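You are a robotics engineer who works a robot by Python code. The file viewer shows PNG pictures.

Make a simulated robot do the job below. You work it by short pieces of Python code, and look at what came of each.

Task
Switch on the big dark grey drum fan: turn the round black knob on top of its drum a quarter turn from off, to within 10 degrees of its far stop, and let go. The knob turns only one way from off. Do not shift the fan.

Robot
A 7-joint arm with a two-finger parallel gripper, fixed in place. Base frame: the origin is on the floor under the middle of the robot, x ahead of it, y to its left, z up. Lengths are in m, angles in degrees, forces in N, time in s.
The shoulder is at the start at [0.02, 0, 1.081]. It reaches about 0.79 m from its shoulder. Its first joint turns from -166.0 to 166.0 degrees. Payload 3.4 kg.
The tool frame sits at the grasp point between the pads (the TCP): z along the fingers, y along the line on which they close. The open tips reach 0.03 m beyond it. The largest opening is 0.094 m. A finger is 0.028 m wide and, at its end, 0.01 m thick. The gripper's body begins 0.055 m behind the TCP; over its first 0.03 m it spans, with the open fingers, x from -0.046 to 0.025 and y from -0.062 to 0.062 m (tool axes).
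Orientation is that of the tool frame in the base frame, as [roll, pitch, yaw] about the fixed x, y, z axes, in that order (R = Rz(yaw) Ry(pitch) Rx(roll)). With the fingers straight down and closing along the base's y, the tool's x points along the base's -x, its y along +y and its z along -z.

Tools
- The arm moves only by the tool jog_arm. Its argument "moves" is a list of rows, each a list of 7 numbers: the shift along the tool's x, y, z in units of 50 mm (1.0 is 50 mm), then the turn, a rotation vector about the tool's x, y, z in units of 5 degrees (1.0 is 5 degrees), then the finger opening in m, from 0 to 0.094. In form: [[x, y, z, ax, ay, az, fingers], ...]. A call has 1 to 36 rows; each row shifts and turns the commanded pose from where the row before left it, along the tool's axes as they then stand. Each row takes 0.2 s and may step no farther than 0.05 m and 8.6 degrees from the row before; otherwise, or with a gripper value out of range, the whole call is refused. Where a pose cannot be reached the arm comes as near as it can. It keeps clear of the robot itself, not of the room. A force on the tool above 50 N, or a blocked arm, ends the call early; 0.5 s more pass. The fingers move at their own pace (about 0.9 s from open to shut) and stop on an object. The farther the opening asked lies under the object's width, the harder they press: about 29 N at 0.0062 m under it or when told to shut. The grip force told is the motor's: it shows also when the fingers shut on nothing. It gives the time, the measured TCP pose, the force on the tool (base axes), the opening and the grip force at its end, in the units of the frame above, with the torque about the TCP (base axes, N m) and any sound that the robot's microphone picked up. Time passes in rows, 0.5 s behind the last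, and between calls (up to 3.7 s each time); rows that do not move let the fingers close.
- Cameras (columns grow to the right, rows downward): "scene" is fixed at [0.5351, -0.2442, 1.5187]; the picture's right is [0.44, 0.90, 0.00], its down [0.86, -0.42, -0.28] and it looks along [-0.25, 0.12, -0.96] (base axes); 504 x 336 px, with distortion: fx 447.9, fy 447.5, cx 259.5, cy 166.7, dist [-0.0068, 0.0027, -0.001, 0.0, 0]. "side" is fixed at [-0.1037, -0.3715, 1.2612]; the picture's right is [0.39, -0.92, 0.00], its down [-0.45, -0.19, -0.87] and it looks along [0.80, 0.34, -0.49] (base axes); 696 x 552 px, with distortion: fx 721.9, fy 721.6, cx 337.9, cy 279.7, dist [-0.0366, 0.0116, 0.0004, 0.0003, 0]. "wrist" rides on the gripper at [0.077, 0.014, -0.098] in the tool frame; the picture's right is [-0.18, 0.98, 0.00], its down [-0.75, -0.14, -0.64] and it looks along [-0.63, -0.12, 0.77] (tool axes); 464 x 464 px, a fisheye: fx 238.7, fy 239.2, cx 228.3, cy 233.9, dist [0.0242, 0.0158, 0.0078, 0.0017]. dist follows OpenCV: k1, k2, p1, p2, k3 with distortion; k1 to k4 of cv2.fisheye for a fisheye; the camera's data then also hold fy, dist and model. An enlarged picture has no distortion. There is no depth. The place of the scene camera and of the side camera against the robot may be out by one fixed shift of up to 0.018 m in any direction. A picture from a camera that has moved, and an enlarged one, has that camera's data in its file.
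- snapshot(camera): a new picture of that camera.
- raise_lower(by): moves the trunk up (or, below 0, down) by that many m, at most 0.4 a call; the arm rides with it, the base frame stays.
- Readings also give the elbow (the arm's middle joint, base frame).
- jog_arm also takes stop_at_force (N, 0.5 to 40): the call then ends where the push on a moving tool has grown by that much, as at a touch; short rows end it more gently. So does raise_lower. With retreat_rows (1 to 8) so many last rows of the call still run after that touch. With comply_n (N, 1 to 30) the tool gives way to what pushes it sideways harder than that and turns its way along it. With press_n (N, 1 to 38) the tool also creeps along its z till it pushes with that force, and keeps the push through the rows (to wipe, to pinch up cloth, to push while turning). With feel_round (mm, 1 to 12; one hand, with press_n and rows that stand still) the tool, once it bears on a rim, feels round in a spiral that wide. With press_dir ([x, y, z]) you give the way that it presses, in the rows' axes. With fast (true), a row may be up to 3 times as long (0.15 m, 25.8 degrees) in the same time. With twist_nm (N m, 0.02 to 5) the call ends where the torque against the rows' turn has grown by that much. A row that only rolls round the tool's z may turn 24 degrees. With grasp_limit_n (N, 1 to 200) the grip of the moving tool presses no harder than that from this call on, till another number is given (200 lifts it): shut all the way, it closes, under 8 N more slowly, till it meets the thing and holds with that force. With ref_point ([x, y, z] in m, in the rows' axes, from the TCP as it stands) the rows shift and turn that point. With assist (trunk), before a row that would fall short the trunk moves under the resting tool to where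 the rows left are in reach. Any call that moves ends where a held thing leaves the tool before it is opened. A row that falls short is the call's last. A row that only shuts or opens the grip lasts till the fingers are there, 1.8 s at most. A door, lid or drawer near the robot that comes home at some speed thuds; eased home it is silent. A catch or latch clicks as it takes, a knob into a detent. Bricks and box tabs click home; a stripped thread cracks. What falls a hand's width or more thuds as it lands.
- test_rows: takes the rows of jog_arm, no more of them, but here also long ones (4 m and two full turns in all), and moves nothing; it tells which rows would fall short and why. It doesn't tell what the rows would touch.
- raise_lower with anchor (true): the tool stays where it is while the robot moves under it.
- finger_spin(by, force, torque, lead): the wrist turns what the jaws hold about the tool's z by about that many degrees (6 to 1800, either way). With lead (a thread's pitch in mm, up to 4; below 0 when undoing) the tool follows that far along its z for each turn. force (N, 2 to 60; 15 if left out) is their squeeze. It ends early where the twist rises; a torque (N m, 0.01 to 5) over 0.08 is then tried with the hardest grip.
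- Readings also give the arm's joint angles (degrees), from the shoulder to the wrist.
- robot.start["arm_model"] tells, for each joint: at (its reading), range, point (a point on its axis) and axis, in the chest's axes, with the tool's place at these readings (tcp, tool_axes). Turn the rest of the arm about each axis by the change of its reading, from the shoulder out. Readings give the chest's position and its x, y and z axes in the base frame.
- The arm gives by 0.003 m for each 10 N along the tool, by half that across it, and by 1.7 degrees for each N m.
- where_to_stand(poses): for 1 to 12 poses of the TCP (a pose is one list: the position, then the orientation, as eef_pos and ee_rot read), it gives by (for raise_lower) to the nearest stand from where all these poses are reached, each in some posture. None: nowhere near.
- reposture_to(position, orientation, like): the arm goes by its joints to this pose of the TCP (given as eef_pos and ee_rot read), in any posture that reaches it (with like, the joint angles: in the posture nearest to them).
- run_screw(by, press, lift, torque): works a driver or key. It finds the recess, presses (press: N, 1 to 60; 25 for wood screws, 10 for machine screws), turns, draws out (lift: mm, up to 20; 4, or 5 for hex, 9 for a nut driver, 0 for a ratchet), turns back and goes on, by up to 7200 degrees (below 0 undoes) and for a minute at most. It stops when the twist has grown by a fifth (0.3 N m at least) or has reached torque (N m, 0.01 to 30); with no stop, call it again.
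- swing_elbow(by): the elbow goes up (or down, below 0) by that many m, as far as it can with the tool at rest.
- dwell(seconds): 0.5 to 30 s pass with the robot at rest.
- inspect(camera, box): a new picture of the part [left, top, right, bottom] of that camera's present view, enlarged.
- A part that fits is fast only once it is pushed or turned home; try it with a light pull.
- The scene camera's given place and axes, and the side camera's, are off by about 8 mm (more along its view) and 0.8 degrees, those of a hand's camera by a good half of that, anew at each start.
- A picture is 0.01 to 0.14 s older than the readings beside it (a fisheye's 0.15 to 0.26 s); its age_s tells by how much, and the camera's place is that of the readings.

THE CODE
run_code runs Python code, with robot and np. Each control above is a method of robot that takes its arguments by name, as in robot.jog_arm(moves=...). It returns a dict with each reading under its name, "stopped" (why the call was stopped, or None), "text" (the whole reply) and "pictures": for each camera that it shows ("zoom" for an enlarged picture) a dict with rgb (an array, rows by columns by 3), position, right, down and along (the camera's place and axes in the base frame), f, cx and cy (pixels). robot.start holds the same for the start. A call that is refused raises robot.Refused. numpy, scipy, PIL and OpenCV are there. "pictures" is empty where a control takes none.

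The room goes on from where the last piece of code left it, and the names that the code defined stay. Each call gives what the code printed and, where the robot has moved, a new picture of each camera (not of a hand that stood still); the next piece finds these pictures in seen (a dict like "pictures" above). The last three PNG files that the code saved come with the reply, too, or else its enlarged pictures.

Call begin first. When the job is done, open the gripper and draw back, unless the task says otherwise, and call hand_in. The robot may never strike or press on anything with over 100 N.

Request:
begin()

```text
The code runs in /workdir/runs/start0.
clock: 0.0
eef_pos: [0.3525, -0.217, 1.0069]
ee_rot: [180.0, 0.0, -180.0]
contact_force: [0.3, 0.1, -0.5]
ft_torque: [-0.02, -0.02, -0.02]
opening: 0.0939
grasp_force: 0.1
joint angles: [30.8, 27.2, -3.9, 103.0, -2.8, 49.8, -32.2]
elbow: [0.1729, -0.0932, 1.3521]
trunk travel left (down, up): [-0.2, 0.186]
chest position: [0.0011, 0.0014, 1.08]
chest axes: [[1.0, 0.0, -0.0013], [0.0, 1.0, 0.0], [0.0013, 0.0, 1.0]]
at 0 s; pictures: scene, wrist, side
```

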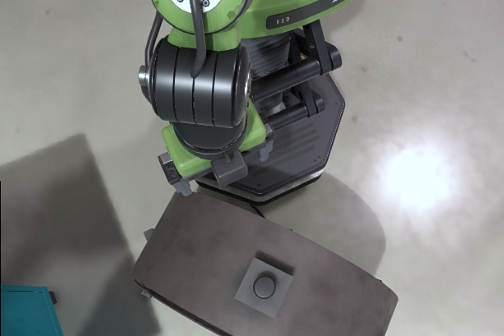

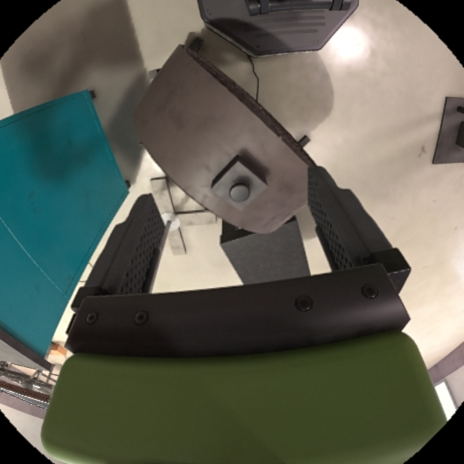

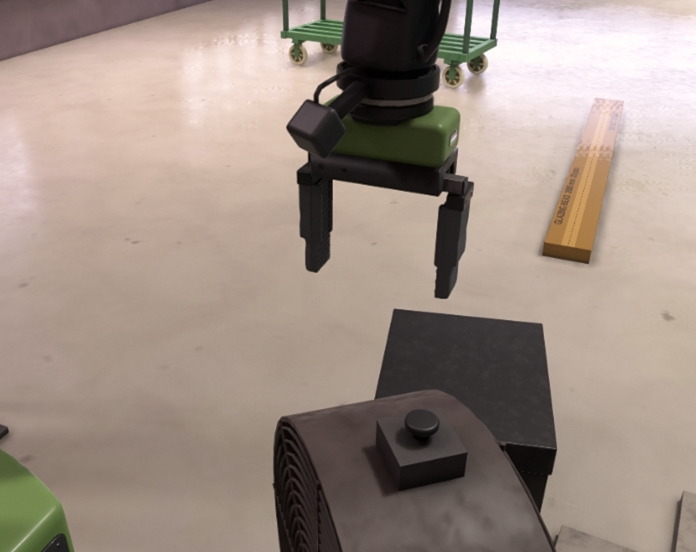

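```python
import cv2
from PIL import Image
print({k:v for k,v in robot.start.items() if k not in ('pictures','text')})
for k,p in robot.start['pictures'].items():
    print(k,{a:b for a,b in p.items() if a!='rgb'})
z1=robot.inspect(camera='scene',box=[220,240,310,330])
z2=robot.inspect(camera='side',box=[360,385,480,505])
z3=robot.inspect(camera='wrist',box=[200,145,280,225])
for i,z in enumerate([z1,z2,z3]):
    p=z['pictures']['zoom']
    print({a:b for a,b in p.items() if a!='rgb'},p['rgb'].shape)
    Image.fromarray(p['rgb']).save(f'z{i}.png')
```

```text
{'stopped': None, 'clock': 0.0, 'eef_pos': [0.3525, -0.217, 1.0069], 'ee_rot': [180.0, 0.0, -180.0], 'contact_force': [0.3, 0.1, -0.5], 'ft_torque': [-0.02, -0.02, -0.02], 'opening': 0.0939, 'grasp_force': 0.1, 'joint angles': [30.8, 27.2, -3.9, 103.0, -2.8, 49.8, -32.2], 'elbow': [0.1729, -0.0932, 1.3521], 'trunk travel left (down, up)': [-0.2, 0.186], 'chest position': [0.0011, 0.0014, 1.08], 'chest axes': [[1.0, 0.0, -0.0013], [0.0, 1.0, 0.0], [0.0013, 0.0, 1.0]], 'arm_model': {'at': [30.84, 27.19, -3.9, 102.99, -2.78, 49.83, -32.19], 'range': [[-164.0, 164.0], [-84.0, 118.0], [-147.0, 147.0], [2.0, 147.0], [-84.0, 84.0], [-115.0, 115.0], [-172.0, 172.0]], 'point': [[0.0188, 0.0, -0.1535], [0.0186, 0.0, 0.0008], [0.0564, -0.0226, 0.0867], [0.1697, -0.0931, 0.2716], [0.3035, -0.1879, 0.1788], [0.35, -0.2171, 0.1325], [0.3501, -0.2171, 0.0625]], 'axis': [[0.0013, 0.0, -1.0], [0.5127, 0.8586, 0.0006], [0.3912, -0.2343, 0.89], [0.5635, 0.8255, -0.0304], [-0.5447, 0.3437, -0.765], [0.5328, 0.8462, 0.0008], [0.0015, 0.0, -1.0]], 'slides': [False, False, False, False, False, False, False], 'tcp': [0.3503, -0.2171, -0.0725], 'tool_axes': [[-1.0, 0.0001, -0.0015], [0.0001, 1.0, 0.0], [0.0015, 0.0, -1.0]]}}
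scene {'position': array([ 0.5351, -0.2442,  1.5187]), 'right': array([0.4371, 0.8994, 0.    ]), 'down': array([ 0.8629, -0.4194, -0.282 ]), 'along': array([-0.2536,  0.1232, -0.9594]), 'f': 447.9, 'cx': 259.5, 'cy': 166.7, 'fy': 447.5, 'dist': array([-0.0068,  0.0027, -0.001 ,  0.    ,  0.    ]), 'model': 'radial', 'age_s': 0.091}
wrist {'position': array([ 0.2756, -0.2038,  1.1046]), 'right': array([ 1.841e-01,  9.829e-01, -2.000e-04]), 'down': array([ 0.7535, -0.141 ,  0.6421]), 'along': array([ 0.6311, -0.1183, -0.7666]), 'f': 238.7, 'cx': 228.3, 'cy': 233.9, 'fy': 239.2, 'dist': array([0.0242, 0.0158, 0.0078, 0.0017]), 'model': 'fisheye', 'age_s': 0.22}
side {'position': array([-0.1037, -0.3715,  1.2612]), 'right': array([ 0.3883, -0.9215,  0.    ]), 'down': array([-0.4515, -0.1902, -0.8718]), 'along': array([ 0.8034,  0.3385, -0.4899]), 'f': 721.9, 'cx': 337.9, 'cy': 279.7, 'fy': 721.6, 'dist': array([-0.0366,  0.0116,  0.0004,  0.0003,  0.    ]), 'model': 'radial', 'age_s': 0.089}
{'position': array([ 0.5351, -0.2442,  1.5187]), 'right': array([0.4371, 0.8994, 0.    ]), 'down': array([ 0.8629, -0.4194, -0.282 ]), 'along': array([-0.2536,  0.1232, -0.9594]), 'f': 1644.4, 'cx': 231.6, 'cy': -269.6, 'age_s': 0.091} (332, 504, 3)
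{'position': array([-0.1037, -0.3715,  1.2612]), 'right': array([ 0.3883, -0.9215,  0.    ]), 'down': array([-0.4515, -0.1902, -0.8718]), 'along': array([ 0.8034,  0.3385, -0.4899]), 'f': 3278.9, 'cx': -26.3, 'cy': -479.0, 'age_s': 0.089} (549, 696, 3)
{'position': array([ 0.2756, -0.2038,  1.1046]), 'right': array([ 1.841e-01,  9.829e-01, -2.000e-04]), 'down': array([ 0.7535, -0.141 ,  0.6421]), 'along': array([ 0.6311, -0.1183, -0.7666]), 'f': 1300.1, 'cx': 163.4, 'cy': 512.3, 'age_s': 0.22} (464, 464, 3)
at 0 s; pictures: z0.png, z1.png, z2.png
```

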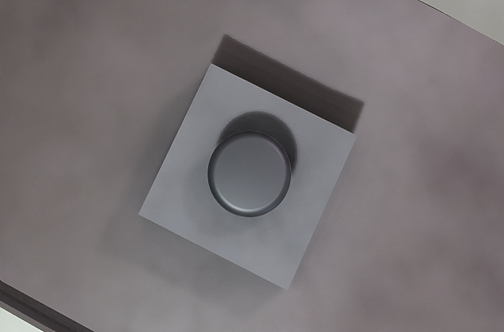

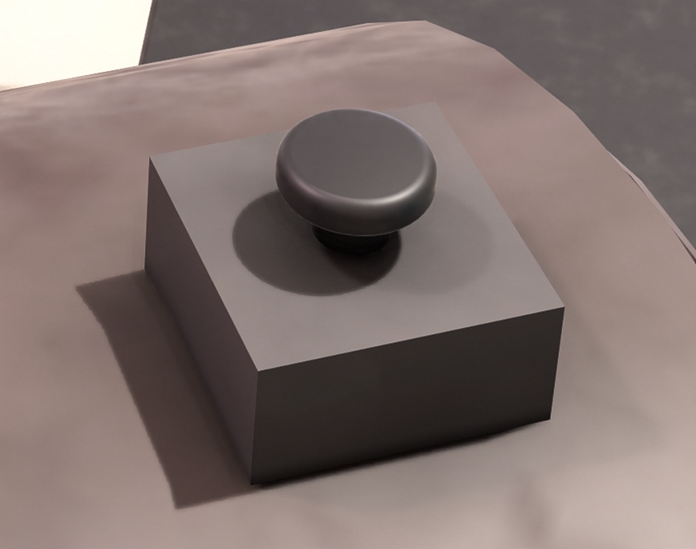

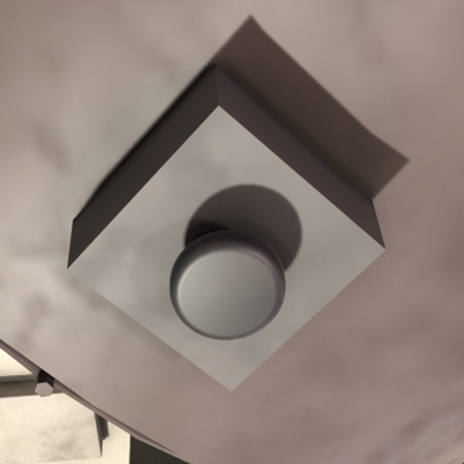

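```python
def ray(p,u,v):
    d=p['along']+p['right']*(u-p['cx'])/p['f']+p['down']*(v-p['cy'])/p['f']
    return np.array(p['position']),d/np.linalg.norm(d)
def tri(rs):
    A=np.zeros((3,3));b=np.zeros(3)
    for o,d in rs:
        M=np.eye(3)-np.outer(d,d);A+=M;b+=M@o
    x=np.linalg.solve(A,b)
    return x,[round(float(np.linalg.norm((np.eye(3)-np.outer(d,d))@(x-o))),4) for o,d in rs]
P=[z['pictures']['zoom'] for z in (z1,z2,z3)]
pts={'knob':[(249.5,173),(356,154),(227,290)],
 'c1':[(211,64),(258,371),(219,105)],
 'c2':[(355,134),(150,157),(385,249)],
 'c3':[(288,290),(434,101),(231,391)],
 'c4':[(138,213),(564,308),(67,267)]}
for k,v in pts.items():
    rs=[ray(p,*uv) for p,uv in zip(P,v)]
    print(k,tri(rs), tri(rs[:2])[0], tri(rs[1:])[0], tri(rs[::2])[0])
```

```text
knob (array([ 0.51494106, -0.22198845,  0.71781583]), [0.0099, 0.0114, 0.0121]) [ 0.52046348 -0.22071967  0.72315633] [ 0.47829313 -0.22248192  0.75776443] [ 0.52181622 -0.22698594  0.68232607]
c1 (array([ 0.45895353, -0.21571115,  0.69394892]), [0.0104, 0.0103, 0.0116]) [ 0.46523451 -0.21458803  0.69707612] [ 0.43190925 -0.21605169  0.72882747] [ 0.46366179 -0.2200571   0.65250636]
c2 (array([ 0.52101127, -0.16618238,  0.69434624]), [0.0103, 0.0112, 0.0107]) [ 0.52563767 -0.16560083  0.69952186] [ 0.4852894  -0.17093519  0.73489805] [ 0.52758039 -0.16819136  0.6612371 ]
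c3 (array([ 0.57172965, -0.22831953,  0.6942731 ]), [0.0095, 0.0115, 0.011]) [ 0.57588983 -0.22703017  0.70017727] [ 0.53016347 -0.2281922   0.73614184] [ 0.57984637 -0.23383115  0.66349294]
c4 (array([ 0.50795732, -0.27827299,  0.69457628]), [0.0096, 0.0105, 0.0116]) [ 0.51369612 -0.27683532  0.69865588] [ 0.47724423 -0.27422384  0.72933613] [ 0.5142673  -0.28639265  0.65883311]
at 0 s; pictures: none, as the robot has not moved
```

```python
from scipy.spatial.transform import Rotation as Rot
cur={'r':robot.start}
def Rm(e): return Rot.from_euler('xyz',e,degrees=True).as_matrix()
def plan(p1,R1,op,step=0.025,astep=5,p0=None,R0=None):
    if p0 is None: p0=np.array(cur['r']['eef_pos'])
    if R0 is None: R0=Rm(cur['r']['ee_rot'])
    p1=np.array(p1,float)
    rv=Rot.from_matrix(R0.T@R1).as_rotvec()
    n=int(max(1,np.ceil(np.linalg.norm(p1-p0)/step),np.ceil(np.degrees(np.linalg.norm(rv))/astep)))
    rows=[];R=R0.copy()
    for i in range(n):
        d=R.T@((p1-p0)/n)
        rows.append([*(d/0.05),*(np.degrees(rv/n)/5),op])
        R=R@Rot.from_rotvec(rv/n).as_matrix()
    return [[float(x) for x in r] for r in rows]
def show(r):
    print({k:r.get(k) for k in ('stopped','clock','eef_pos','ee_rot','contact_force','ft_torque','opening','grasp_force','joint angles')})
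def jog(rows,**kw):
    r=robot.jog_arm(moves=rows,**kw);cur['r']=r;print(r['text']);return r
def go(p1,R1,op,step=0.025,astep=5,**kw):
    return jog(plan(p1,R1,op,step,astep),**kw)
Rd=Rm([180,0,180])
print(robot.where_to_stand(poses=[[0.515,-0.222,0.71,180,0,180],[0.515,-0.222,0.71,180,0,90],[0.515,-0.222,0.71,180,0,-90],[0.515,-0.222,0.9,180,0,180]])['text'])
print(robot.test_rows(moves=plan([0.515,-0.222,0.71],Rd,0.094))['text'])
print(robot.test_rows(moves=plan([0.50,-0.222,0.88],Rd,0.094))['text'])
```

```text
by: None
every row is in reach
every row is in reach
at 0 s; pictures: scene, wrist, side
```

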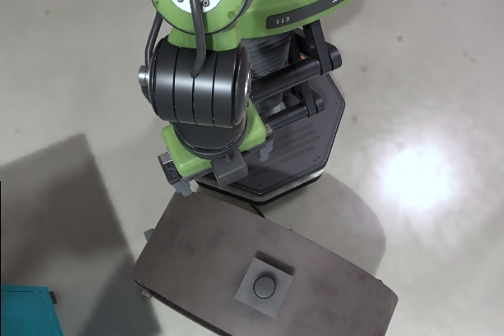

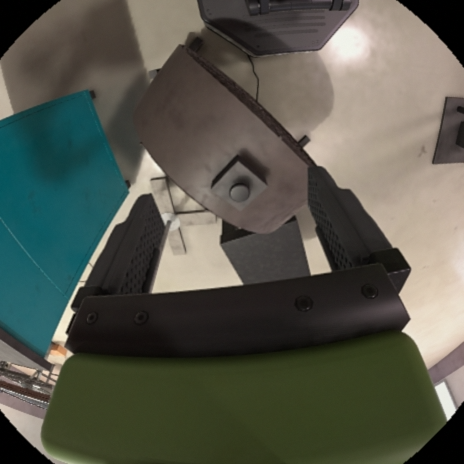

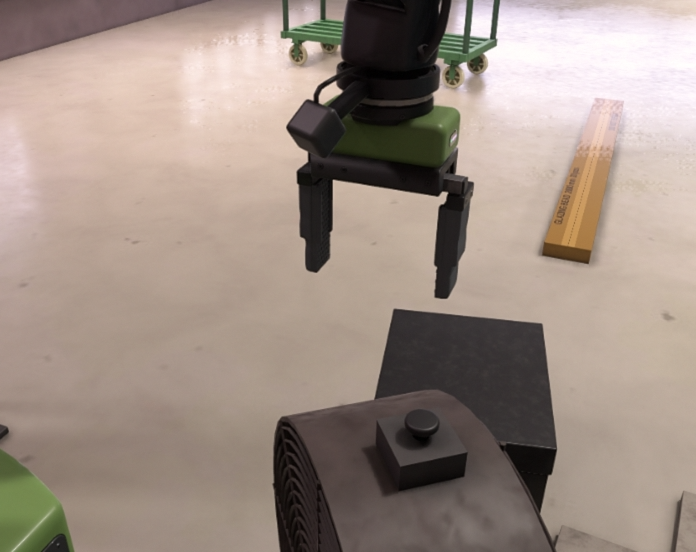

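```python
r=go([0.50,-0.222,0.88],Rd,0.094)
for yaw in (180,135,90,-135,-90):
    print(yaw,robot.where_to_stand(poses=[[0.515,-0.222,0.71,180,0,yaw]])['text'])
```

```text
clock: 2.6
eef_pos: [0.4996, -0.222, 0.8807]
ee_rot: [180.0, 0.0, -180.0]
contact_force: [0.0, -0.2, -0.1]
ft_torque: [-0.01, 0.02, -0.02]
opening: 0.0939
grasp_force: 0.1
joint angles: [24.8, 60.8, -0.3, 64.6, -0.4, 54.6, -24.6]
elbow: [0.2897, -0.1247, 1.2088]
joints allow a turn about the tool's z of: [270.0, -210.0]
trunk travel left (down, up): [-0.2, 0.186]
chest position: [0.0023, -0.0005, 1.0814]
chest axes: [[1.0, 0.0, -0.0018], [0.0, 1.0, 0.0001], [0.0018, -0.0001, 1.0]]
180 by: -0.1
135 by: -0.1
90 by: -0.1
-135 by: -0.1
-90 by: -0.1
at 3 s; pictures: scene, wrist, side
```

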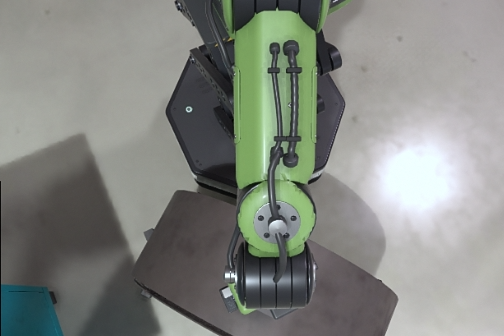

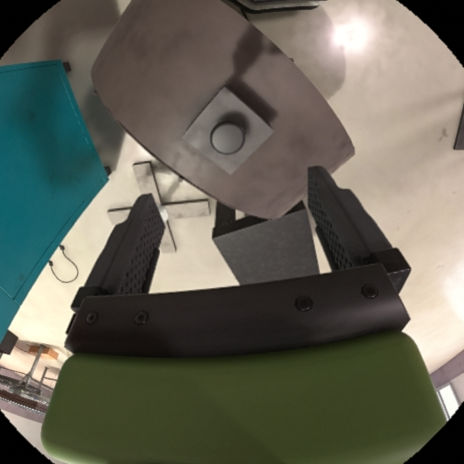

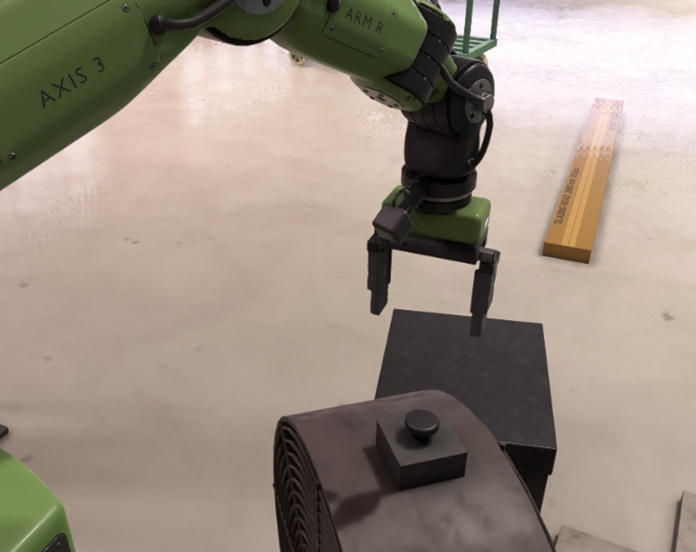

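```python
def fish_proj(p,X):
    d=np.array(X)-p['position'];c=np.array([d@p['right'],d@p['down'],d@p['along']])
    rr=np.hypot(c[0],c[1]);th=np.arctan2(rr,c[2]);k=p['dist']
    td=th*(1+k[0]*th**2+k[1]*th**4+k[2]*th**6+k[3]*th**8)
    return p['cx']+p['f']*td*c[0]/rr,p['cy']+p['fy']*td*c[1]/rr
def wz(name,X=(0.515,-0.222,0.71),h=55):
    p=robot.snapshot(camera='wrist')['pictures']['wrist']
    u,v=fish_proj(p,X)
    z=robot.inspect(camera='wrist',box=[int(max(0,u-h)),int(max(0,v-h)),int(u+h),int(v+h)])['pictures']['zoom']
    Image.fromarray(z['rgb']).save(name+'.png')
    print(name,{a:b for a,b in z.items() if a!='rgb'},z['rgb'].shape)
    return z
W={}
W['a']=wz('wa')
r=go([0.44,-0.222,0.82],Rd,0.094)
W['b']=wz('wb',h=65)
```

```text
wa {'position': array([ 0.4233, -0.209 ,  0.9783]), 'right': array([ 0.184,  0.983, -0.   ]), 'down': array([ 0.7555, -0.1414,  0.6397]), 'along': array([ 0.6288, -0.1177, -0.7686]), 'f': 851.3, 'cx': 220.4, 'cy': 577.9, 'age_s': 0.216} (464, 464, 3)
clock: 4.6
eef_pos: [0.4392, -0.2217, 0.8189]
ee_rot: [180.0, 0.0, -180.0]
contact_force: [0.4, 0.2, 0.3]
ft_torque: [0.03, 0.01, 0.02]
opening: 0.0939
grasp_force: 0.1
joint angles: [27.1, 59.6, -1.7, 84.7, -1.8, 35.7, -26.9]
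elbow: [0.2822, -0.1343, 1.2147]
joints allow a turn about the tool's z of: [240.0, -190.0]
trunk travel left (down, up): [-0.2, 0.186]
chest position: [0.0022, -0.0006, 1.0814]
chest axes: [[1.0, 0.0, -0.0018], [0.0, 1.0, 0.0002], [0.0018, -0.0002, 1.0]]
wb {'position': array([ 0.3628, -0.2078,  0.9181]), 'right': array([ 0.1842,  0.9829, -0.0015]), 'down': array([ 0.7557, -0.1406,  0.6397]), 'along': array([ 0.6286, -0.119 , -0.7686]), 'f': 799.6, 'cx': 184.3, 'cy': 291.0, 'age_s': 0.218} (464, 464, 3)
at 5 s; pictures: scene, wrist, side, wa.png, wb.png
```

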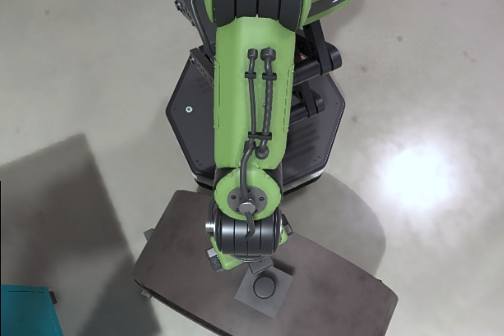

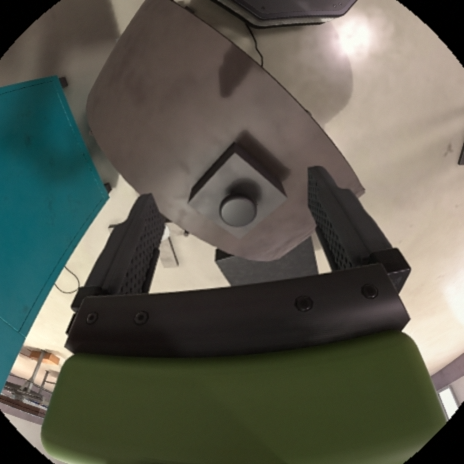

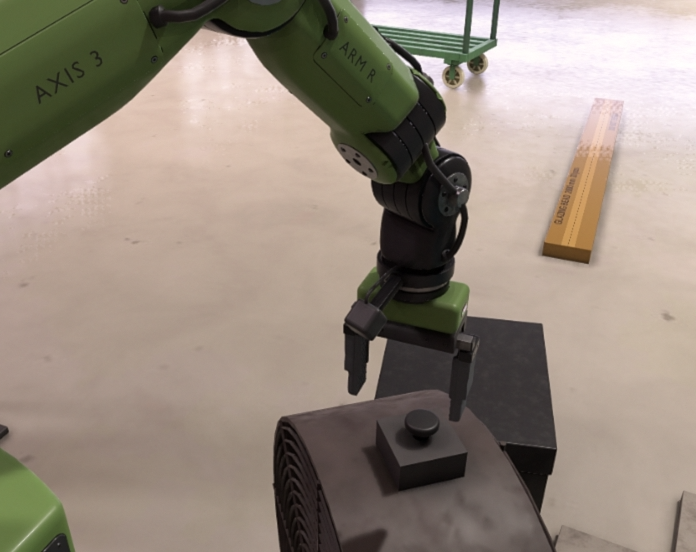

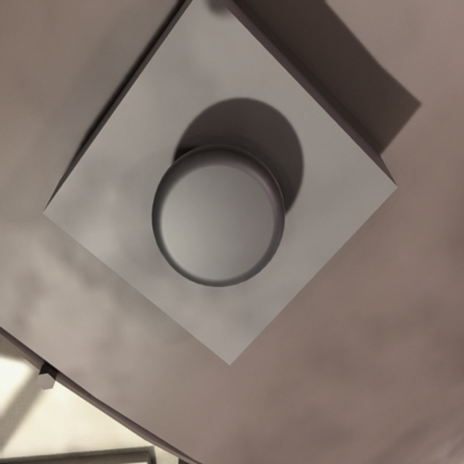

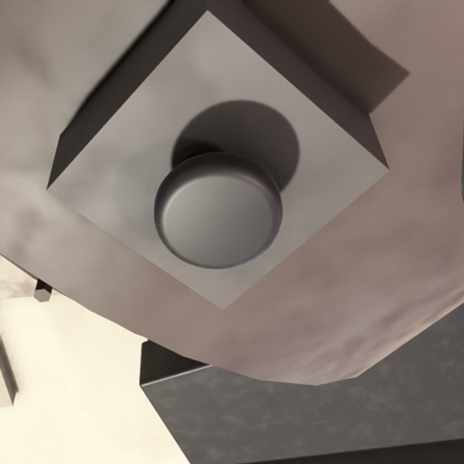

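```python
W['0']=P[2]
obs={'knob':{'0':(227,290),'a':(218,221),'b':(218,217)},
'c1':{'0':(219,105),'b':(208,11)},
'c2':{'0':(385,249),'a':(397,186),'b':(389,168)},
'c3':{'0':(231,391),'a':(231,365),'b':(223,310)},
'c4':{'0':(67,267),'a':(43,212),'b':(47,188)}}
for k,v in obs.items():
    print(k,tri([ray(W[n],*uv) for n,uv in v.items()]))
```

```text
knob (array([ 0.50283838, -0.22421857,  0.71408495]), [0.0005, 0.0004, 0.0006])
c1 (array([ 0.44424474, -0.21699458,  0.69940076]), [0.0002, 0.0002])
c2 (array([ 0.5093438 , -0.167947  ,  0.69206093]), [0.0007, 0.0003, 0.0007])
c3 (array([ 0.55988508, -0.23055149,  0.69190392]), [0.0005, 0.0002, 0.0004])
c4 (array([ 0.49663284, -0.28048815,  0.69086367]), [0.0004, 0.0006, 0.0007])
at 5 s; pictures: none, as the robot has not moved
```

```python
r=robot.raise_lower(by=-0.1,anchor=True);cur['r']=r;print(r['text'])
K=np.array([0.503,-0.224,0.714])
r=go([0.503,-0.224,0.80],Rd,0.094)
W['c']=wz('wc',X=K-[0,0,0.01],h=85)
```

```text
clock: 6.8
eef_pos: [0.4395, -0.22, 0.8208]
ee_rot: [180.0, 0.0, -180.0]
contact_force: [0.0, -0.5, -0.1]
ft_torque: [-0.01, 0.01, -0.01]
opening: 0.0939
grasp_force: 0.1
joint angles: [27.2, 47.3, -1.3, 85.1, -1.4, 47.6, -27.1]
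elbow: [0.2503, -0.1199, 1.1762]
trunk travel left (down, up): [-0.1, 0.286]
chest position: [0.0013, -0.0013, 0.9805]
chest axes: [[1.0, 0.0, -0.0016], [0.0, 1.0, 0.0001], [0.0016, -0.0001, 1.0]]
clock: 8.5
eef_pos: [0.5035, -0.2256, 0.7977]
ee_rot: [180.0, 0.0, -180.0]
contact_force: [0.5, 0.6, -0.1]
ft_torque: [0.01, 0.06, 0.0]
opening: 0.0939
grasp_force: 0.1
joint angles: [25.0, 59.9, -0.3, 62.3, -0.5, 57.9, -24.8]
elbow: [0.2876, -0.1245, 1.1122]
joints allow a turn about the tool's z of: [260.0, -210.0]
trunk travel left (down, up): [-0.1, 0.286]
chest position: [0.0016, -0.0013, 0.9806]
chest axes: [[1.0, 0.0, -0.0019], [0.0, 1.0, 0.0001], [0.0019, -0.0001, 1.0]]
wc {'position': array([ 0.4256, -0.2122,  0.8966]), 'right': array([ 0.1835,  0.983 , -0.002 ]), 'down': array([ 0.7544, -0.1395,  0.6414]), 'along': array([ 0.6302, -0.1192, -0.7673]), 'f': 537.3, 'cx': 223.7, 'cy': 438.4, 'age_s': 0.236} (464, 464, 3)
at 9 s; pictures: scene, wrist, side, wc.png
```

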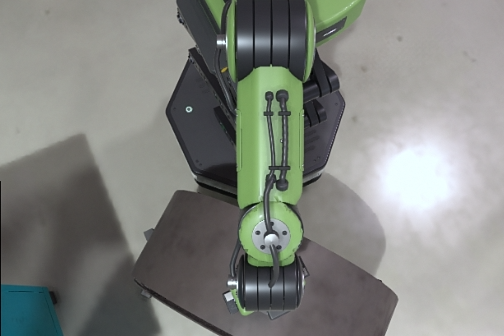

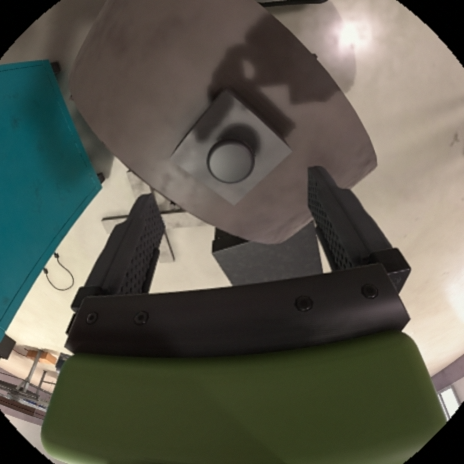

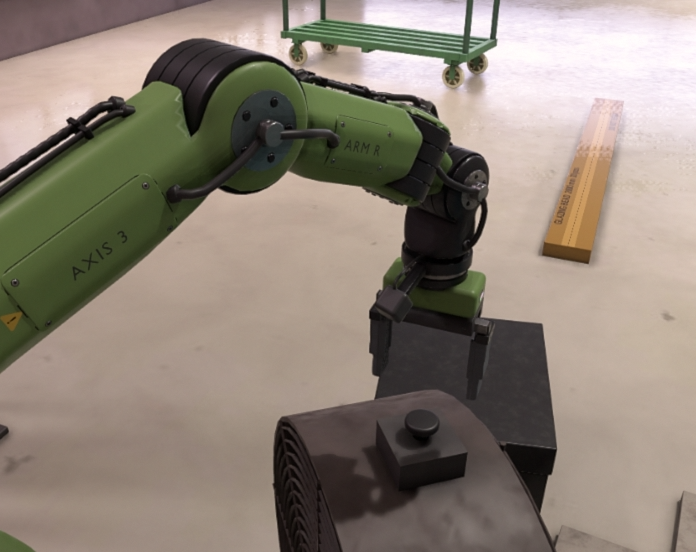

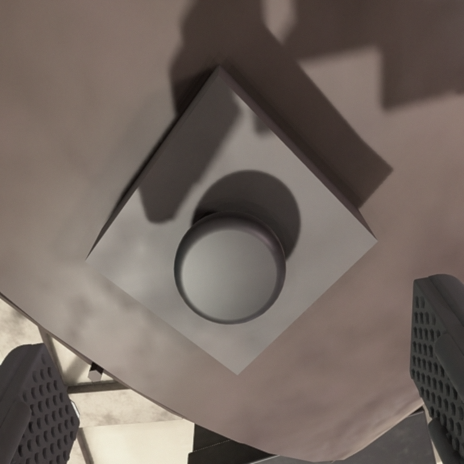

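```python
def roll(deg,op,step=12,**kw):
    n=int(np.ceil(abs(deg)/step))
    return jog([[0,0,0,0,0,deg/n/5,op]]*n,**kw)
roll(90,0.094)
W['d']=wz('wd',X=K-[0,0,0.01],h=85)
roll(-180,0.094)
W['e']=wz('we',X=K-[0,0,0.01],h=85)
```

```text
clock: 10.7
eef_pos: [0.5034, -0.2258, 0.7976]
ee_rot: [-180.0, -0.1, 90.1]
contact_force: [-0.3, 0.0, 0.6]
ft_torque: [0.01, 0.03, -0.02]
opening: 0.0939
grasp_force: 0.0
joint angles: [29.4, 62.2, 19.4, 58.5, 32.0, 56.5, 42.4]
elbow: [0.2856, -0.1387, 1.1049]
joints allow a turn about the tool's z of: [170.0, -300.0]
trunk travel left (down, up): [-0.1, 0.286]
chest position: [0.0016, -0.0013, 0.9806]
chest axes: [[1.0, 0.0, -0.0019], [0.0, 1.0, 0.0001], [0.0019, -0.0001, 1.0]]
wd {'position': array([ 0.5167, -0.1503,  0.8976]), 'right': array([ 0.9828, -0.1847, -0.0017]), 'down': array([-0.1407, -0.7545,  0.641 ]), 'along': array([-0.1196, -0.6298, -0.7676]), 'f': 532.7, 'cx': 232.8, 'cy': 447.8, 'age_s': 0.229} (464, 464, 3)
clock: 14.1
eef_pos: [0.5025, -0.2264, 0.7966]
ee_rot: [179.8, 0.2, -89.9]
contact_force: [-0.1, -0.7, 0.2]
ft_torque: [0.03, -0.03, 0.01]
opening: 0.0939
grasp_force: 0.0
joint angles: [20.9, 63.2, -21.2, 56.7, -36.3, 56.6, -89.4]
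elbow: [0.3003, -0.1175, 1.0974]
joints allow a turn about the tool's z of: [350.0, -120.0]
trunk travel left (down, up): [-0.1, 0.286]
chest position: [0.0016, -0.0014, 0.9806]
chest axes: [[1.0, 0.0, -0.0019], [0.0, 1.0, 0.0002], [0.0019, -0.0002, 1.0]]
we {'position': array([ 0.4895, -0.3038,  0.8958]), 'right': array([-0.9831,  0.1828,  0.004 ]), 'down': array([0.1422, 0.7508, 0.645 ]), 'along': array([ 0.1148,  0.6348, -0.7641]), 'f': 539.6, 'cx': 232.6, 'cy': 432.7, 'age_s': 0.245} (464, 464, 3)
at 14 s; pictures: scene, wrist, side, wd.png, we.png
```

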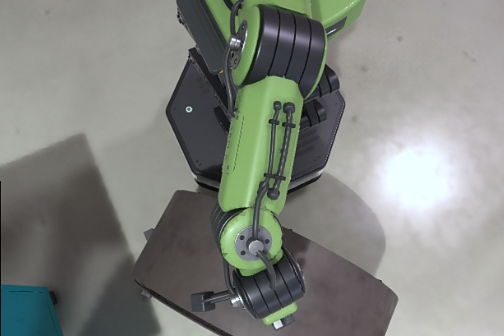

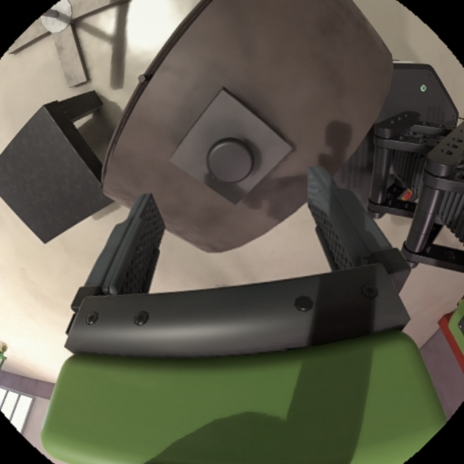

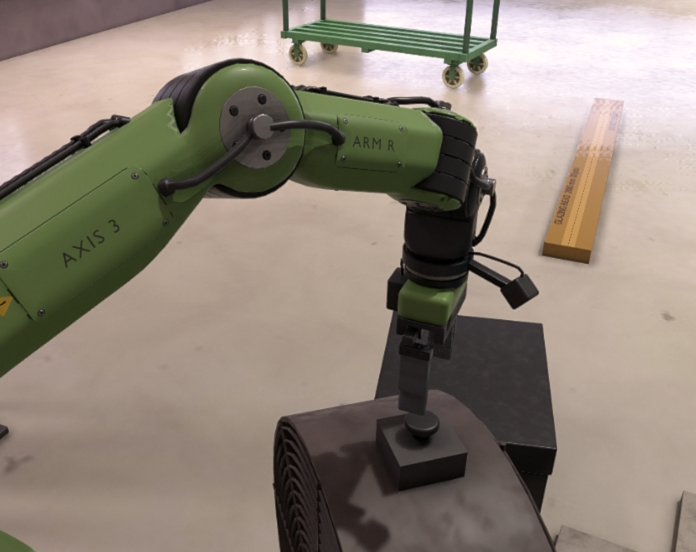

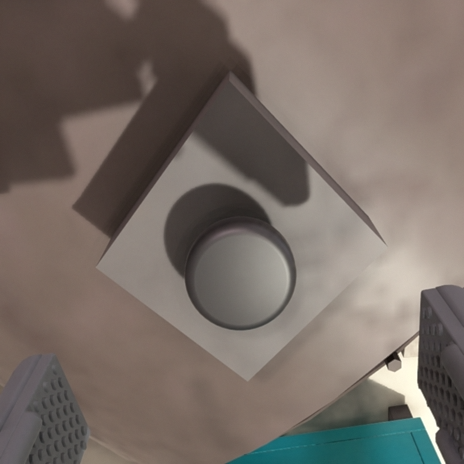

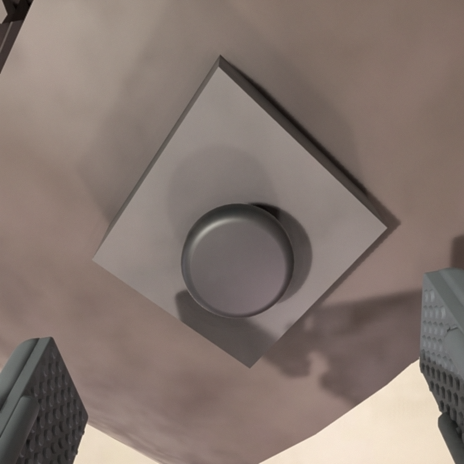

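```python
from scipy.optimize import least_squares
obs['knob'].update({'c':(230,272),'d':(240.5,277),'e':(237.5,264)})
obs['c1'].update({'c':(221,67),'d':(96,267),'e':(388,228)})
obs['c2'].update({'c':(378,239),'d':(229,77),'e':(250,367)})
obs['c3'].update({'c':(239,375),'d':(387,245),'e':(92,259)})
obs['c4'].update({'c':(85,261),'d':(248,381),'e':(219,66)})
names=list(obs)
def res(x):
    out=[];dt=x[:3];dR=Rot.from_rotvec(x[3:6]).as_matrix()
    for i,k in enumerate(names):
        X=x[6+3*i:9+3*i]
        for n,(u,v) in obs[k].items():
            p=W[n];C=np.stack([p['right'],p['down'],p['along']],1)
            c=dR.T@(C.T@(X-p['position'])-dt)
            out+= [((c[0]/c[2])-(u-p['cx'])/p['f'])*c[2]/0.0005,((c[1]/c[2])-(v-p['cy'])/p['f'])*c[2]/0.0005]
    out+=list(dt/0.003)+list(x[3:6]/np.radians(0.4))
    return np.array(out)
x0=np.concatenate([np.zeros(6)]+[tri([ray(W[n],*uv) for n,uv in obs[k].items()])[0] for k in names])
print(x0[6:].reshape(-1,3).round(4))
s=least_squares(res,x0)
print(s.x[:3].round(4),np.degrees(s.x[3:6]).round(2));print(s.x[6:].reshape(-1,3).round(4),np.std(s.fun))
C4=s.x[9:].reshape(-1,3);print(C4.mean(0),[np.linalg.norm(C4[i]-C4[i-1]) for i in range(4)])
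cov=np.linalg.inv(s.jac.T@s.jac);print(np.sqrt(np.diag(cov))[6:9])
```

```text
[[ 0.5037 -0.2249  0.7106]
 [ 0.4464 -0.2184  0.6897]
 [ 0.5094 -0.168   0.69  ]
 [ 0.5598 -0.2307  0.6911]
 [ 0.4975 -0.2819  0.6886]]
[-0.0021  0.0027  0.0024] [ 0.41 -0.03  0.41]
[[ 0.5034 -0.2262  0.7137]
 [ 0.4469 -0.2193  0.6924]
 [ 0.5096 -0.1701  0.6928]
 [ 0.5583 -0.2321  0.6945]
 [ 0.497  -0.282   0.6914]] 1.2075731785802155
[ 0.50292009 -0.22590333  0.69276716] [np.float64(0.08025945125152166), np.float64(0.0796457913078083), np.float64(0.07886657222379691), np.float64(0.07911634587514899)]
[0.00028207 0.00022684 0.00315673]
at 14 s; pictures: none, as the robot has not moved
```

```python
roll(90,0.094)
K=np.array([0.5032,-0.226,0.714])
r=go([K[0],K[1],0.755],Rd,0.062,step=0.015)
W['f']=wz('wf',X=K-[0,0,0.01],h=95)
z=robot.inspect(camera='side',box=[350,360,500,510])['pictures']['zoom'];Image.fromarray(z['rgb']).save('s.png')
```

```text
clock: 16.2
eef_pos: [0.5026, -0.2274, 0.7973]
ee_rot: [179.7, -0.2, -180.0]
contact_force: [-0.8, -0.4, -0.6]
ft_torque: [-0.01, 0.02, -0.01]
opening: 0.0939
grasp_force: 0.0
joint angles: [24.9, 60.2, -1.8, 61.8, -3.3, 58.1, -23.0]
elbow: [0.2884, -0.1285, 1.1111]
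joints allow a turn about the tool's z of: [260.0, -210.0]
trunk travel left (down, up): [-0.1, 0.286]
chest position: [0.0016, -0.0013, 0.9806]
chest axes: [[1.0, 0.0, -0.0019], [0.0, 1.0, 0.0001], [0.0019, -0.0001, 1.0]]
clock: 17.3
eef_pos: [0.5029, -0.2238, 0.7565]
ee_rot: [-179.8, 0.2, -179.8]
contact_force: [-0.4, -0.4, -0.1]
ft_torque: [0.01, 0.01, 0.01]
opening: 0.062
grasp_force: 0.0
joint angles: [24.5, 64.0, -2.0, 63.3, -3.1, 52.3, -22.9]
elbow: [0.297, -0.1256, 1.0886]
joints allow a turn about the tool's z of: [260.0, -210.0]
trunk travel left (down, up): [-0.1, 0.286]
chest position: [0.0015, -0.0013, 0.9806]
chest axes: [[1.0, 0.0, -0.0019], [0.0, 1.0, 0.0001], [0.0019, -0.0001, 1.0]]
wf {'position': array([ 0.4259, -0.2105,  0.8539]), 'right': array([ 1.835e-01,  9.830e-01, -1.000e-04]), 'down': array([ 0.7519, -0.1403,  0.6441]), 'along': array([ 0.6332, -0.1183, -0.7649]), 'f': 487.4, 'cx': 238.0, 'cy': 364.6, 'age_s': 0.226} (464, 464, 3)
at 17 s; pictures: scene, wrist, side, wf.png, s.png
```

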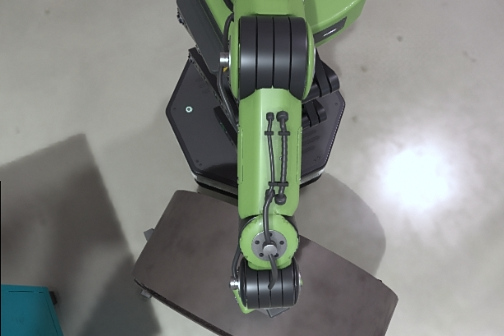

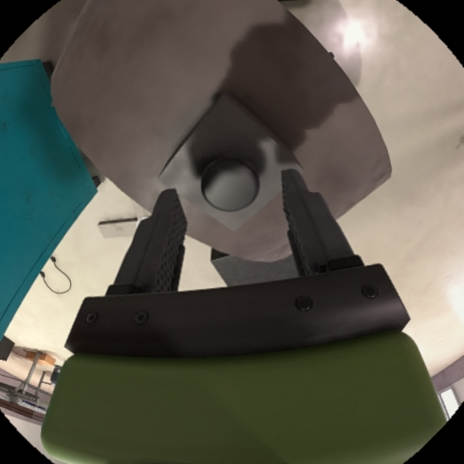

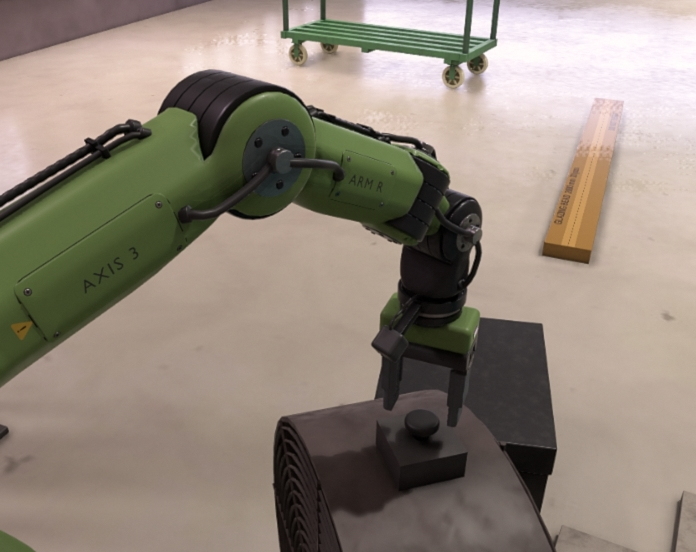

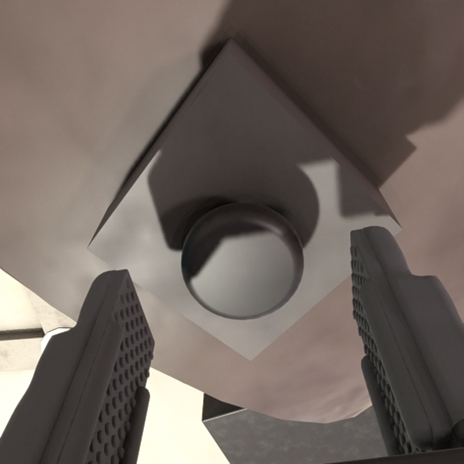

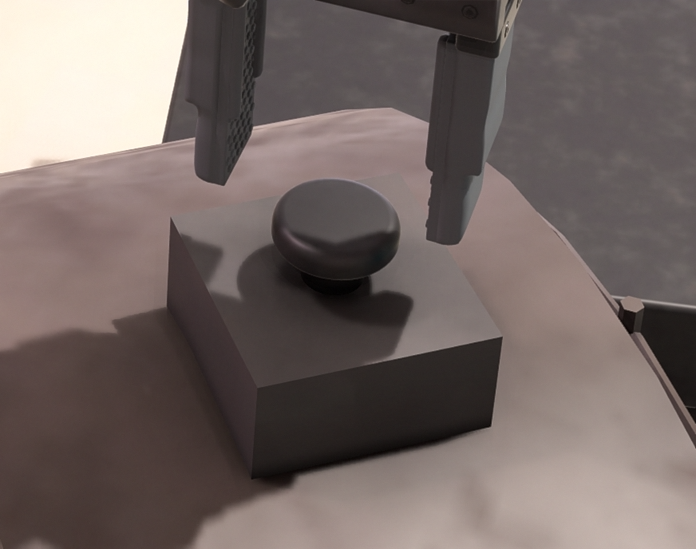

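```python
r=go([K[0],K[1],0.735],Rd,0.062,step=0.005,stop_at_force=3)
if not r['stopped']:
    r=jog([[0,0,0.02,0,0,0,0.062]]*18,stop_at_force=2)
```

```text
clock: 18.8
eef_pos: [0.5024, -0.2269, 0.7339]
ee_rot: [-179.9, 0.2, -179.8]
contact_force: [0.9, 0.3, 0.2]
ft_torque: [0.0, -0.01, 0.03]
opening: 0.062
grasp_force: 0.1
joint angles: [24.7, 67.0, -2.1, 62.0, -3.2, 50.7, -23.1]
elbow: [0.299, -0.1315, 1.0743]
joints allow a turn about the tool's z of: [260.0, -210.0]
trunk travel left (down, up): [-0.1, 0.286]
chest position: [0.0016, -0.0013, 0.9806]
chest axes: [[1.0, 0.0, -0.0019], [0.0, 1.0, 0.0001], [0.0019, -0.0001, 1.0]]
clock: 22.6
eef_pos: [0.5024, -0.2268, 0.7201]
ee_rot: [-179.9, 0.2, -179.8]
contact_force: [0.7, -1.0, 0.7]
ft_torque: [0.03, 0.01, -0.01]
opening: 0.0619
grasp_force: 0.0
joint angles: [24.7, 68.9, -2.1, 61.1, -3.2, 49.7, -23.1]
elbow: [0.3052, -0.132, 1.0641]
joints allow a turn about the tool's z of: [260.0, -210.0]
trunk travel left (down, up): [-0.101, 0.285]
chest position: [0.0015, -0.0014, 0.9806]
chest axes: [[1.0, 0.0, -0.0019], [0.0, 1.0, 0.0002], [0.0019, -0.0002, 1.0]]
stopped in row 16: the force on the tool changed by as much as was asked; the commanded pose now lies on the row's line, as far along as the tool got
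at 23 s; pictures: scene, wrist, side
```

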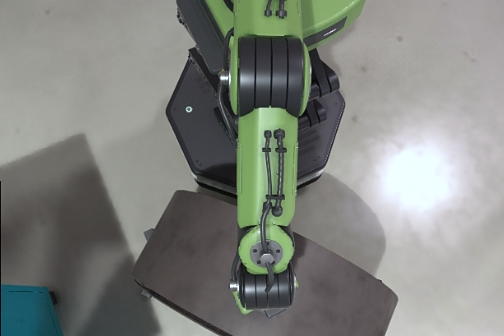

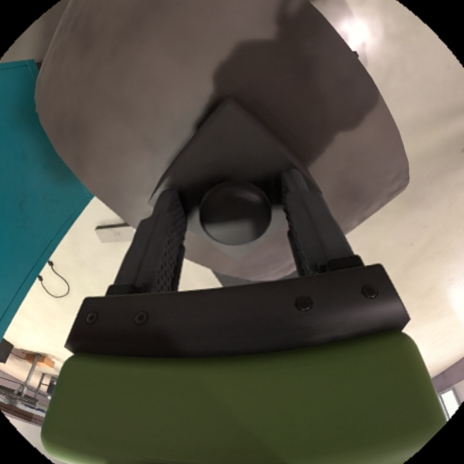

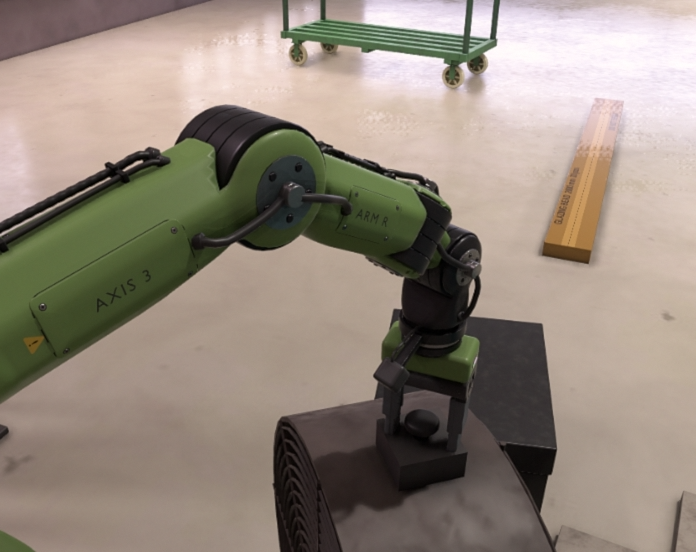

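```python
r=jog([[-0.012,0.012,-0.08,0,0,0,0.062]]+[[0,0,0,0,0,0,0.062]]*2)
r=robot.dwell(seconds=1.5);print(r['text'])
z=robot.inspect(camera='side',box=[360,375,480,495])['pictures']['zoom'];Image.fromarray(z['rgb']).save('s0.png')
r=jog([[0,0,0,0,0,0,0.048]]+[[0,0,0,0,0,0,0.048]]*2)
W['g']=wz('wg',X=K-[0,0,0.01],h=75)
```

```text
clock: 23.2
eef_pos: [0.5039, -0.2271, 0.7228]
ee_rot: [-179.9, 0.2, -179.8]
contact_force: [-0.8, -0.7, 0.2]
mean force: [0.16, 0.27, -0.24]
ft_torque: [0.02, -0.01, 0.0]
opening: 0.062
grasp_force: 0.1
joint angles: [24.6, 68.5, -2.1, 61.0, -3.2, 50.2, -23.0]
elbow: [0.3013, -0.1298, 1.069]
joints allow a turn about the tool's z of: [260.0, -210.0]
trunk travel left (down, up): [-0.101, 0.285]
chest position: [0.0016, -0.0013, 0.9806]
chest axes: [[1.0, 0.0, -0.002], [0.0, 1.0, 0.0002], [0.002, -0.0002, 1.0]]
clock: 24.7
eef_pos: [0.5039, -0.2272, 0.7228]
ee_rot: [-179.9, 0.2, -179.8]
contact_force: [0.2, -0.6, 0.4]
mean force: [0.2, 0.12, -0.11]
ft_torque: [0.01, 0.02, 0.01]
opening: 0.062
grasp_force: 0.0
joint angles: [24.6, 68.5, -2.1, 61.0, -3.2, 50.2, -23.0]
elbow: [0.3013, -0.1298, 1.069]
trunk travel left (down, up): [-0.101, 0.285]
chest position: [0.0016, -0.0013, 0.9806]
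chest axes: [[1.0, 0.0, -0.0019], [0.0, 1.0, 0.0001], [0.0019, -0.0001, 1.0]]
clock: 25.9
eef_pos: [0.5038, -0.2268, 0.7228]
ee_rot: [180.0, 0.1, 179.8]
contact_force: [0.0, 0.2, -0.1]
mean force: [0.14, -0.03, -0.14]
ft_torque: [-0.01, 0.0, -0.02]
opening: 0.0479
grasp_force: 0.0
joint angles: [24.6, 68.5, -2.0, 60.9, -3.0, 50.3, -22.7]
elbow: [0.3013, -0.1298, 1.069]
joints allow a turn about the tool's z of: [260.0, -210.0]
trunk travel left (down, up): [-0.101, 0.285]
chest position: [0.0016, -0.0013, 0.9806]
chest axes: [[1.0, 0.0, -0.0019], [0.0, 1.0, 0.0001], [0.0019, -0.0001, 1.0]]
wg {'position': array([ 0.4276, -0.2115,  0.8212]), 'right': array([ 0.1895,  0.9818, -0.0014]), 'down': array([ 0.7515, -0.1441,  0.6438]), 'along': array([ 0.632 , -0.1231, -0.7652]), 'f': 672.9, 'cx': 232.9, 'cy': 324.5, 'age_s': 0.216} (464, 464, 3)
at 26 s; pictures: scene, wrist, side, s0.png, wg.png
```

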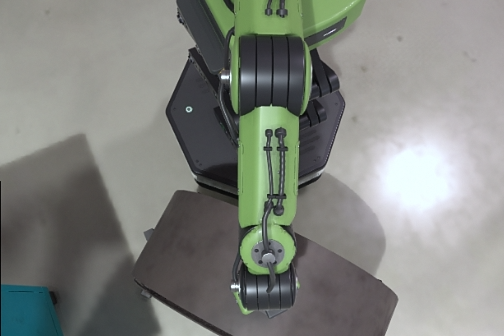

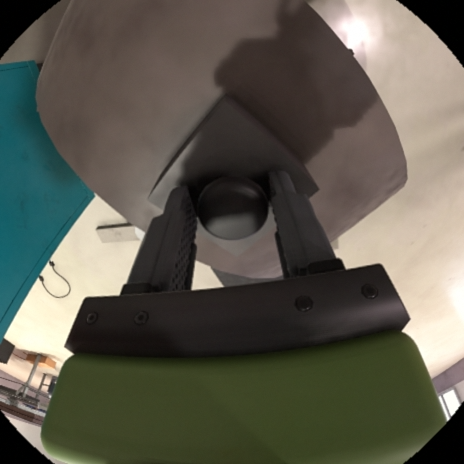

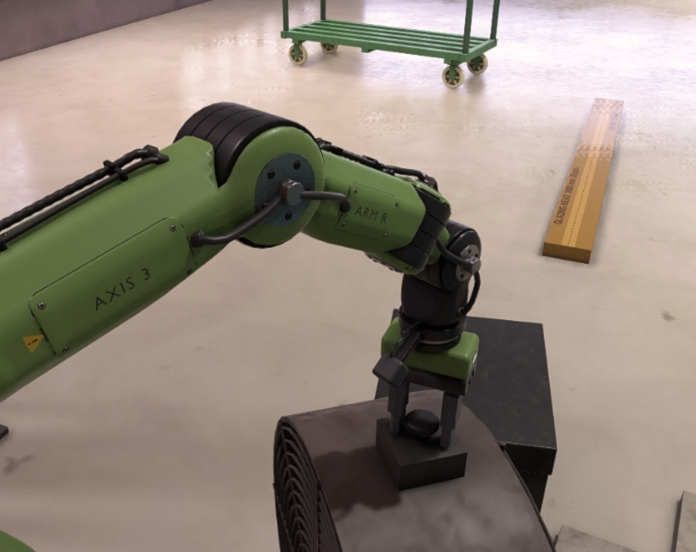

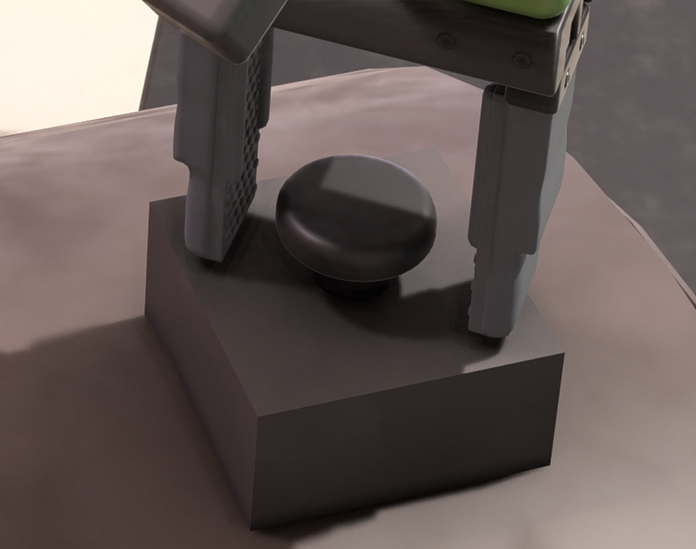

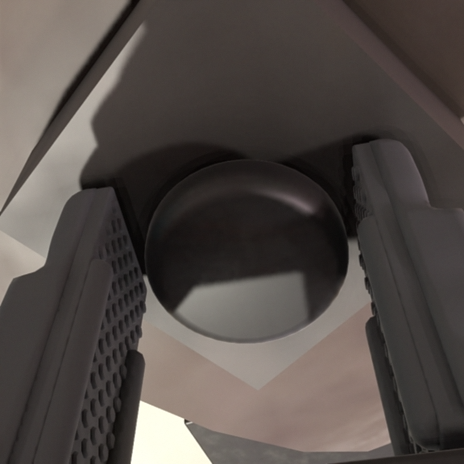

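```python
r=jog([[0,0.006,-0.03,0,0,0,0.048]]+[[0,0,0,0,0,0,0.048]]*1)
r=jog([[0,0,0,0,0,0,0.0]]*6,grasp_limit_n=20)
r=robot.dwell(seconds=1.0);print(r['text'])
W['h']=wz('wh',X=K-[0,0,0.01],h=75)
```

```text
clock: 26.4
eef_pos: [0.504, -0.2254, 0.7254]
ee_rot: [180.0, 0.1, 179.8]
contact_force: [-0.1, -1.0, 0.3]
ft_torque: [0.0, -0.03, 0.04]
opening: 0.0479
grasp_force: 0.1
joint angles: [24.5, 68.3, -2.0, 61.1, -3.0, 50.4, -22.7]
elbow: [0.3066, -0.1312, 1.0668]
joints allow a turn about the tool's z of: [260.0, -210.0]
trunk travel left (down, up): [-0.101, 0.285]
chest position: [0.0016, -0.0013, 0.9806]
chest axes: [[1.0, 0.0, -0.0019], [0.0, 1.0, 0.0001], [0.0019, -0.0001, 1.0]]
clock: 28.2
eef_pos: [0.5054, -0.2253, 0.726]
ee_rot: [180.0, 0.1, 179.8]
contact_force: [1.4, 2.6, 0.5]
mean force: [0.98, 1.4, 0.19]
ft_torque: [0.0, -0.05, -0.01]
opening: 0.0397
grasp_force: 17.4
joint angles: [24.5, 68.2, -2.0, 61.1, -3.1, 50.5, -22.7]
elbow: [0.3025, -0.1267, 1.0687]
joints allow a turn about the tool's z of: [260.0, -210.0]
trunk travel left (down, up): [-0.101, 0.285]
chest position: [0.0017, -0.0011, 0.9806]
chest axes: [[1.0, 0.0, -0.0021], [0.0, 1.0, -0.0001], [0.0021, 0.0001, 1.0]]
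clock: 29.2
eef_pos: [0.5054, -0.2253, 0.726]
ee_rot: [180.0, 0.1, 179.8]
contact_force: [1.7, 2.1, 0.4]
mean force: [1.61, 2.01, 0.65]
ft_torque: [0.0, -0.04, -0.02]
opening: 0.0397
grasp_force: 17.8
joint angles: [24.5, 68.2, -2.0, 61.1, -3.1, 50.5, -22.7]
elbow: [0.3025, -0.1267, 1.0687]
trunk travel left (down, up): [-0.101, 0.285]
chest position: [0.0017, -0.0011, 0.9806]
chest axes: [[1.0, 0.0, -0.0021], [0.0, 1.0, -0.0001], [0.0021, 0.0001, 1.0]]
wh {'position': array([ 0.427 , -0.2127,  0.8244]), 'right': array([1.886e-01, 9.821e-01, 6.000e-04]), 'down': array([ 0.7526, -0.1448,  0.6424]), 'along': array([ 0.631 , -0.1206, -0.7664]), 'f': 670.8, 'cx': 226.2, 'cy': 330.8, 'age_s': 0.231} (464, 464, 3)
at 29 s; pictures: scene, wrist, side, wh.png
```

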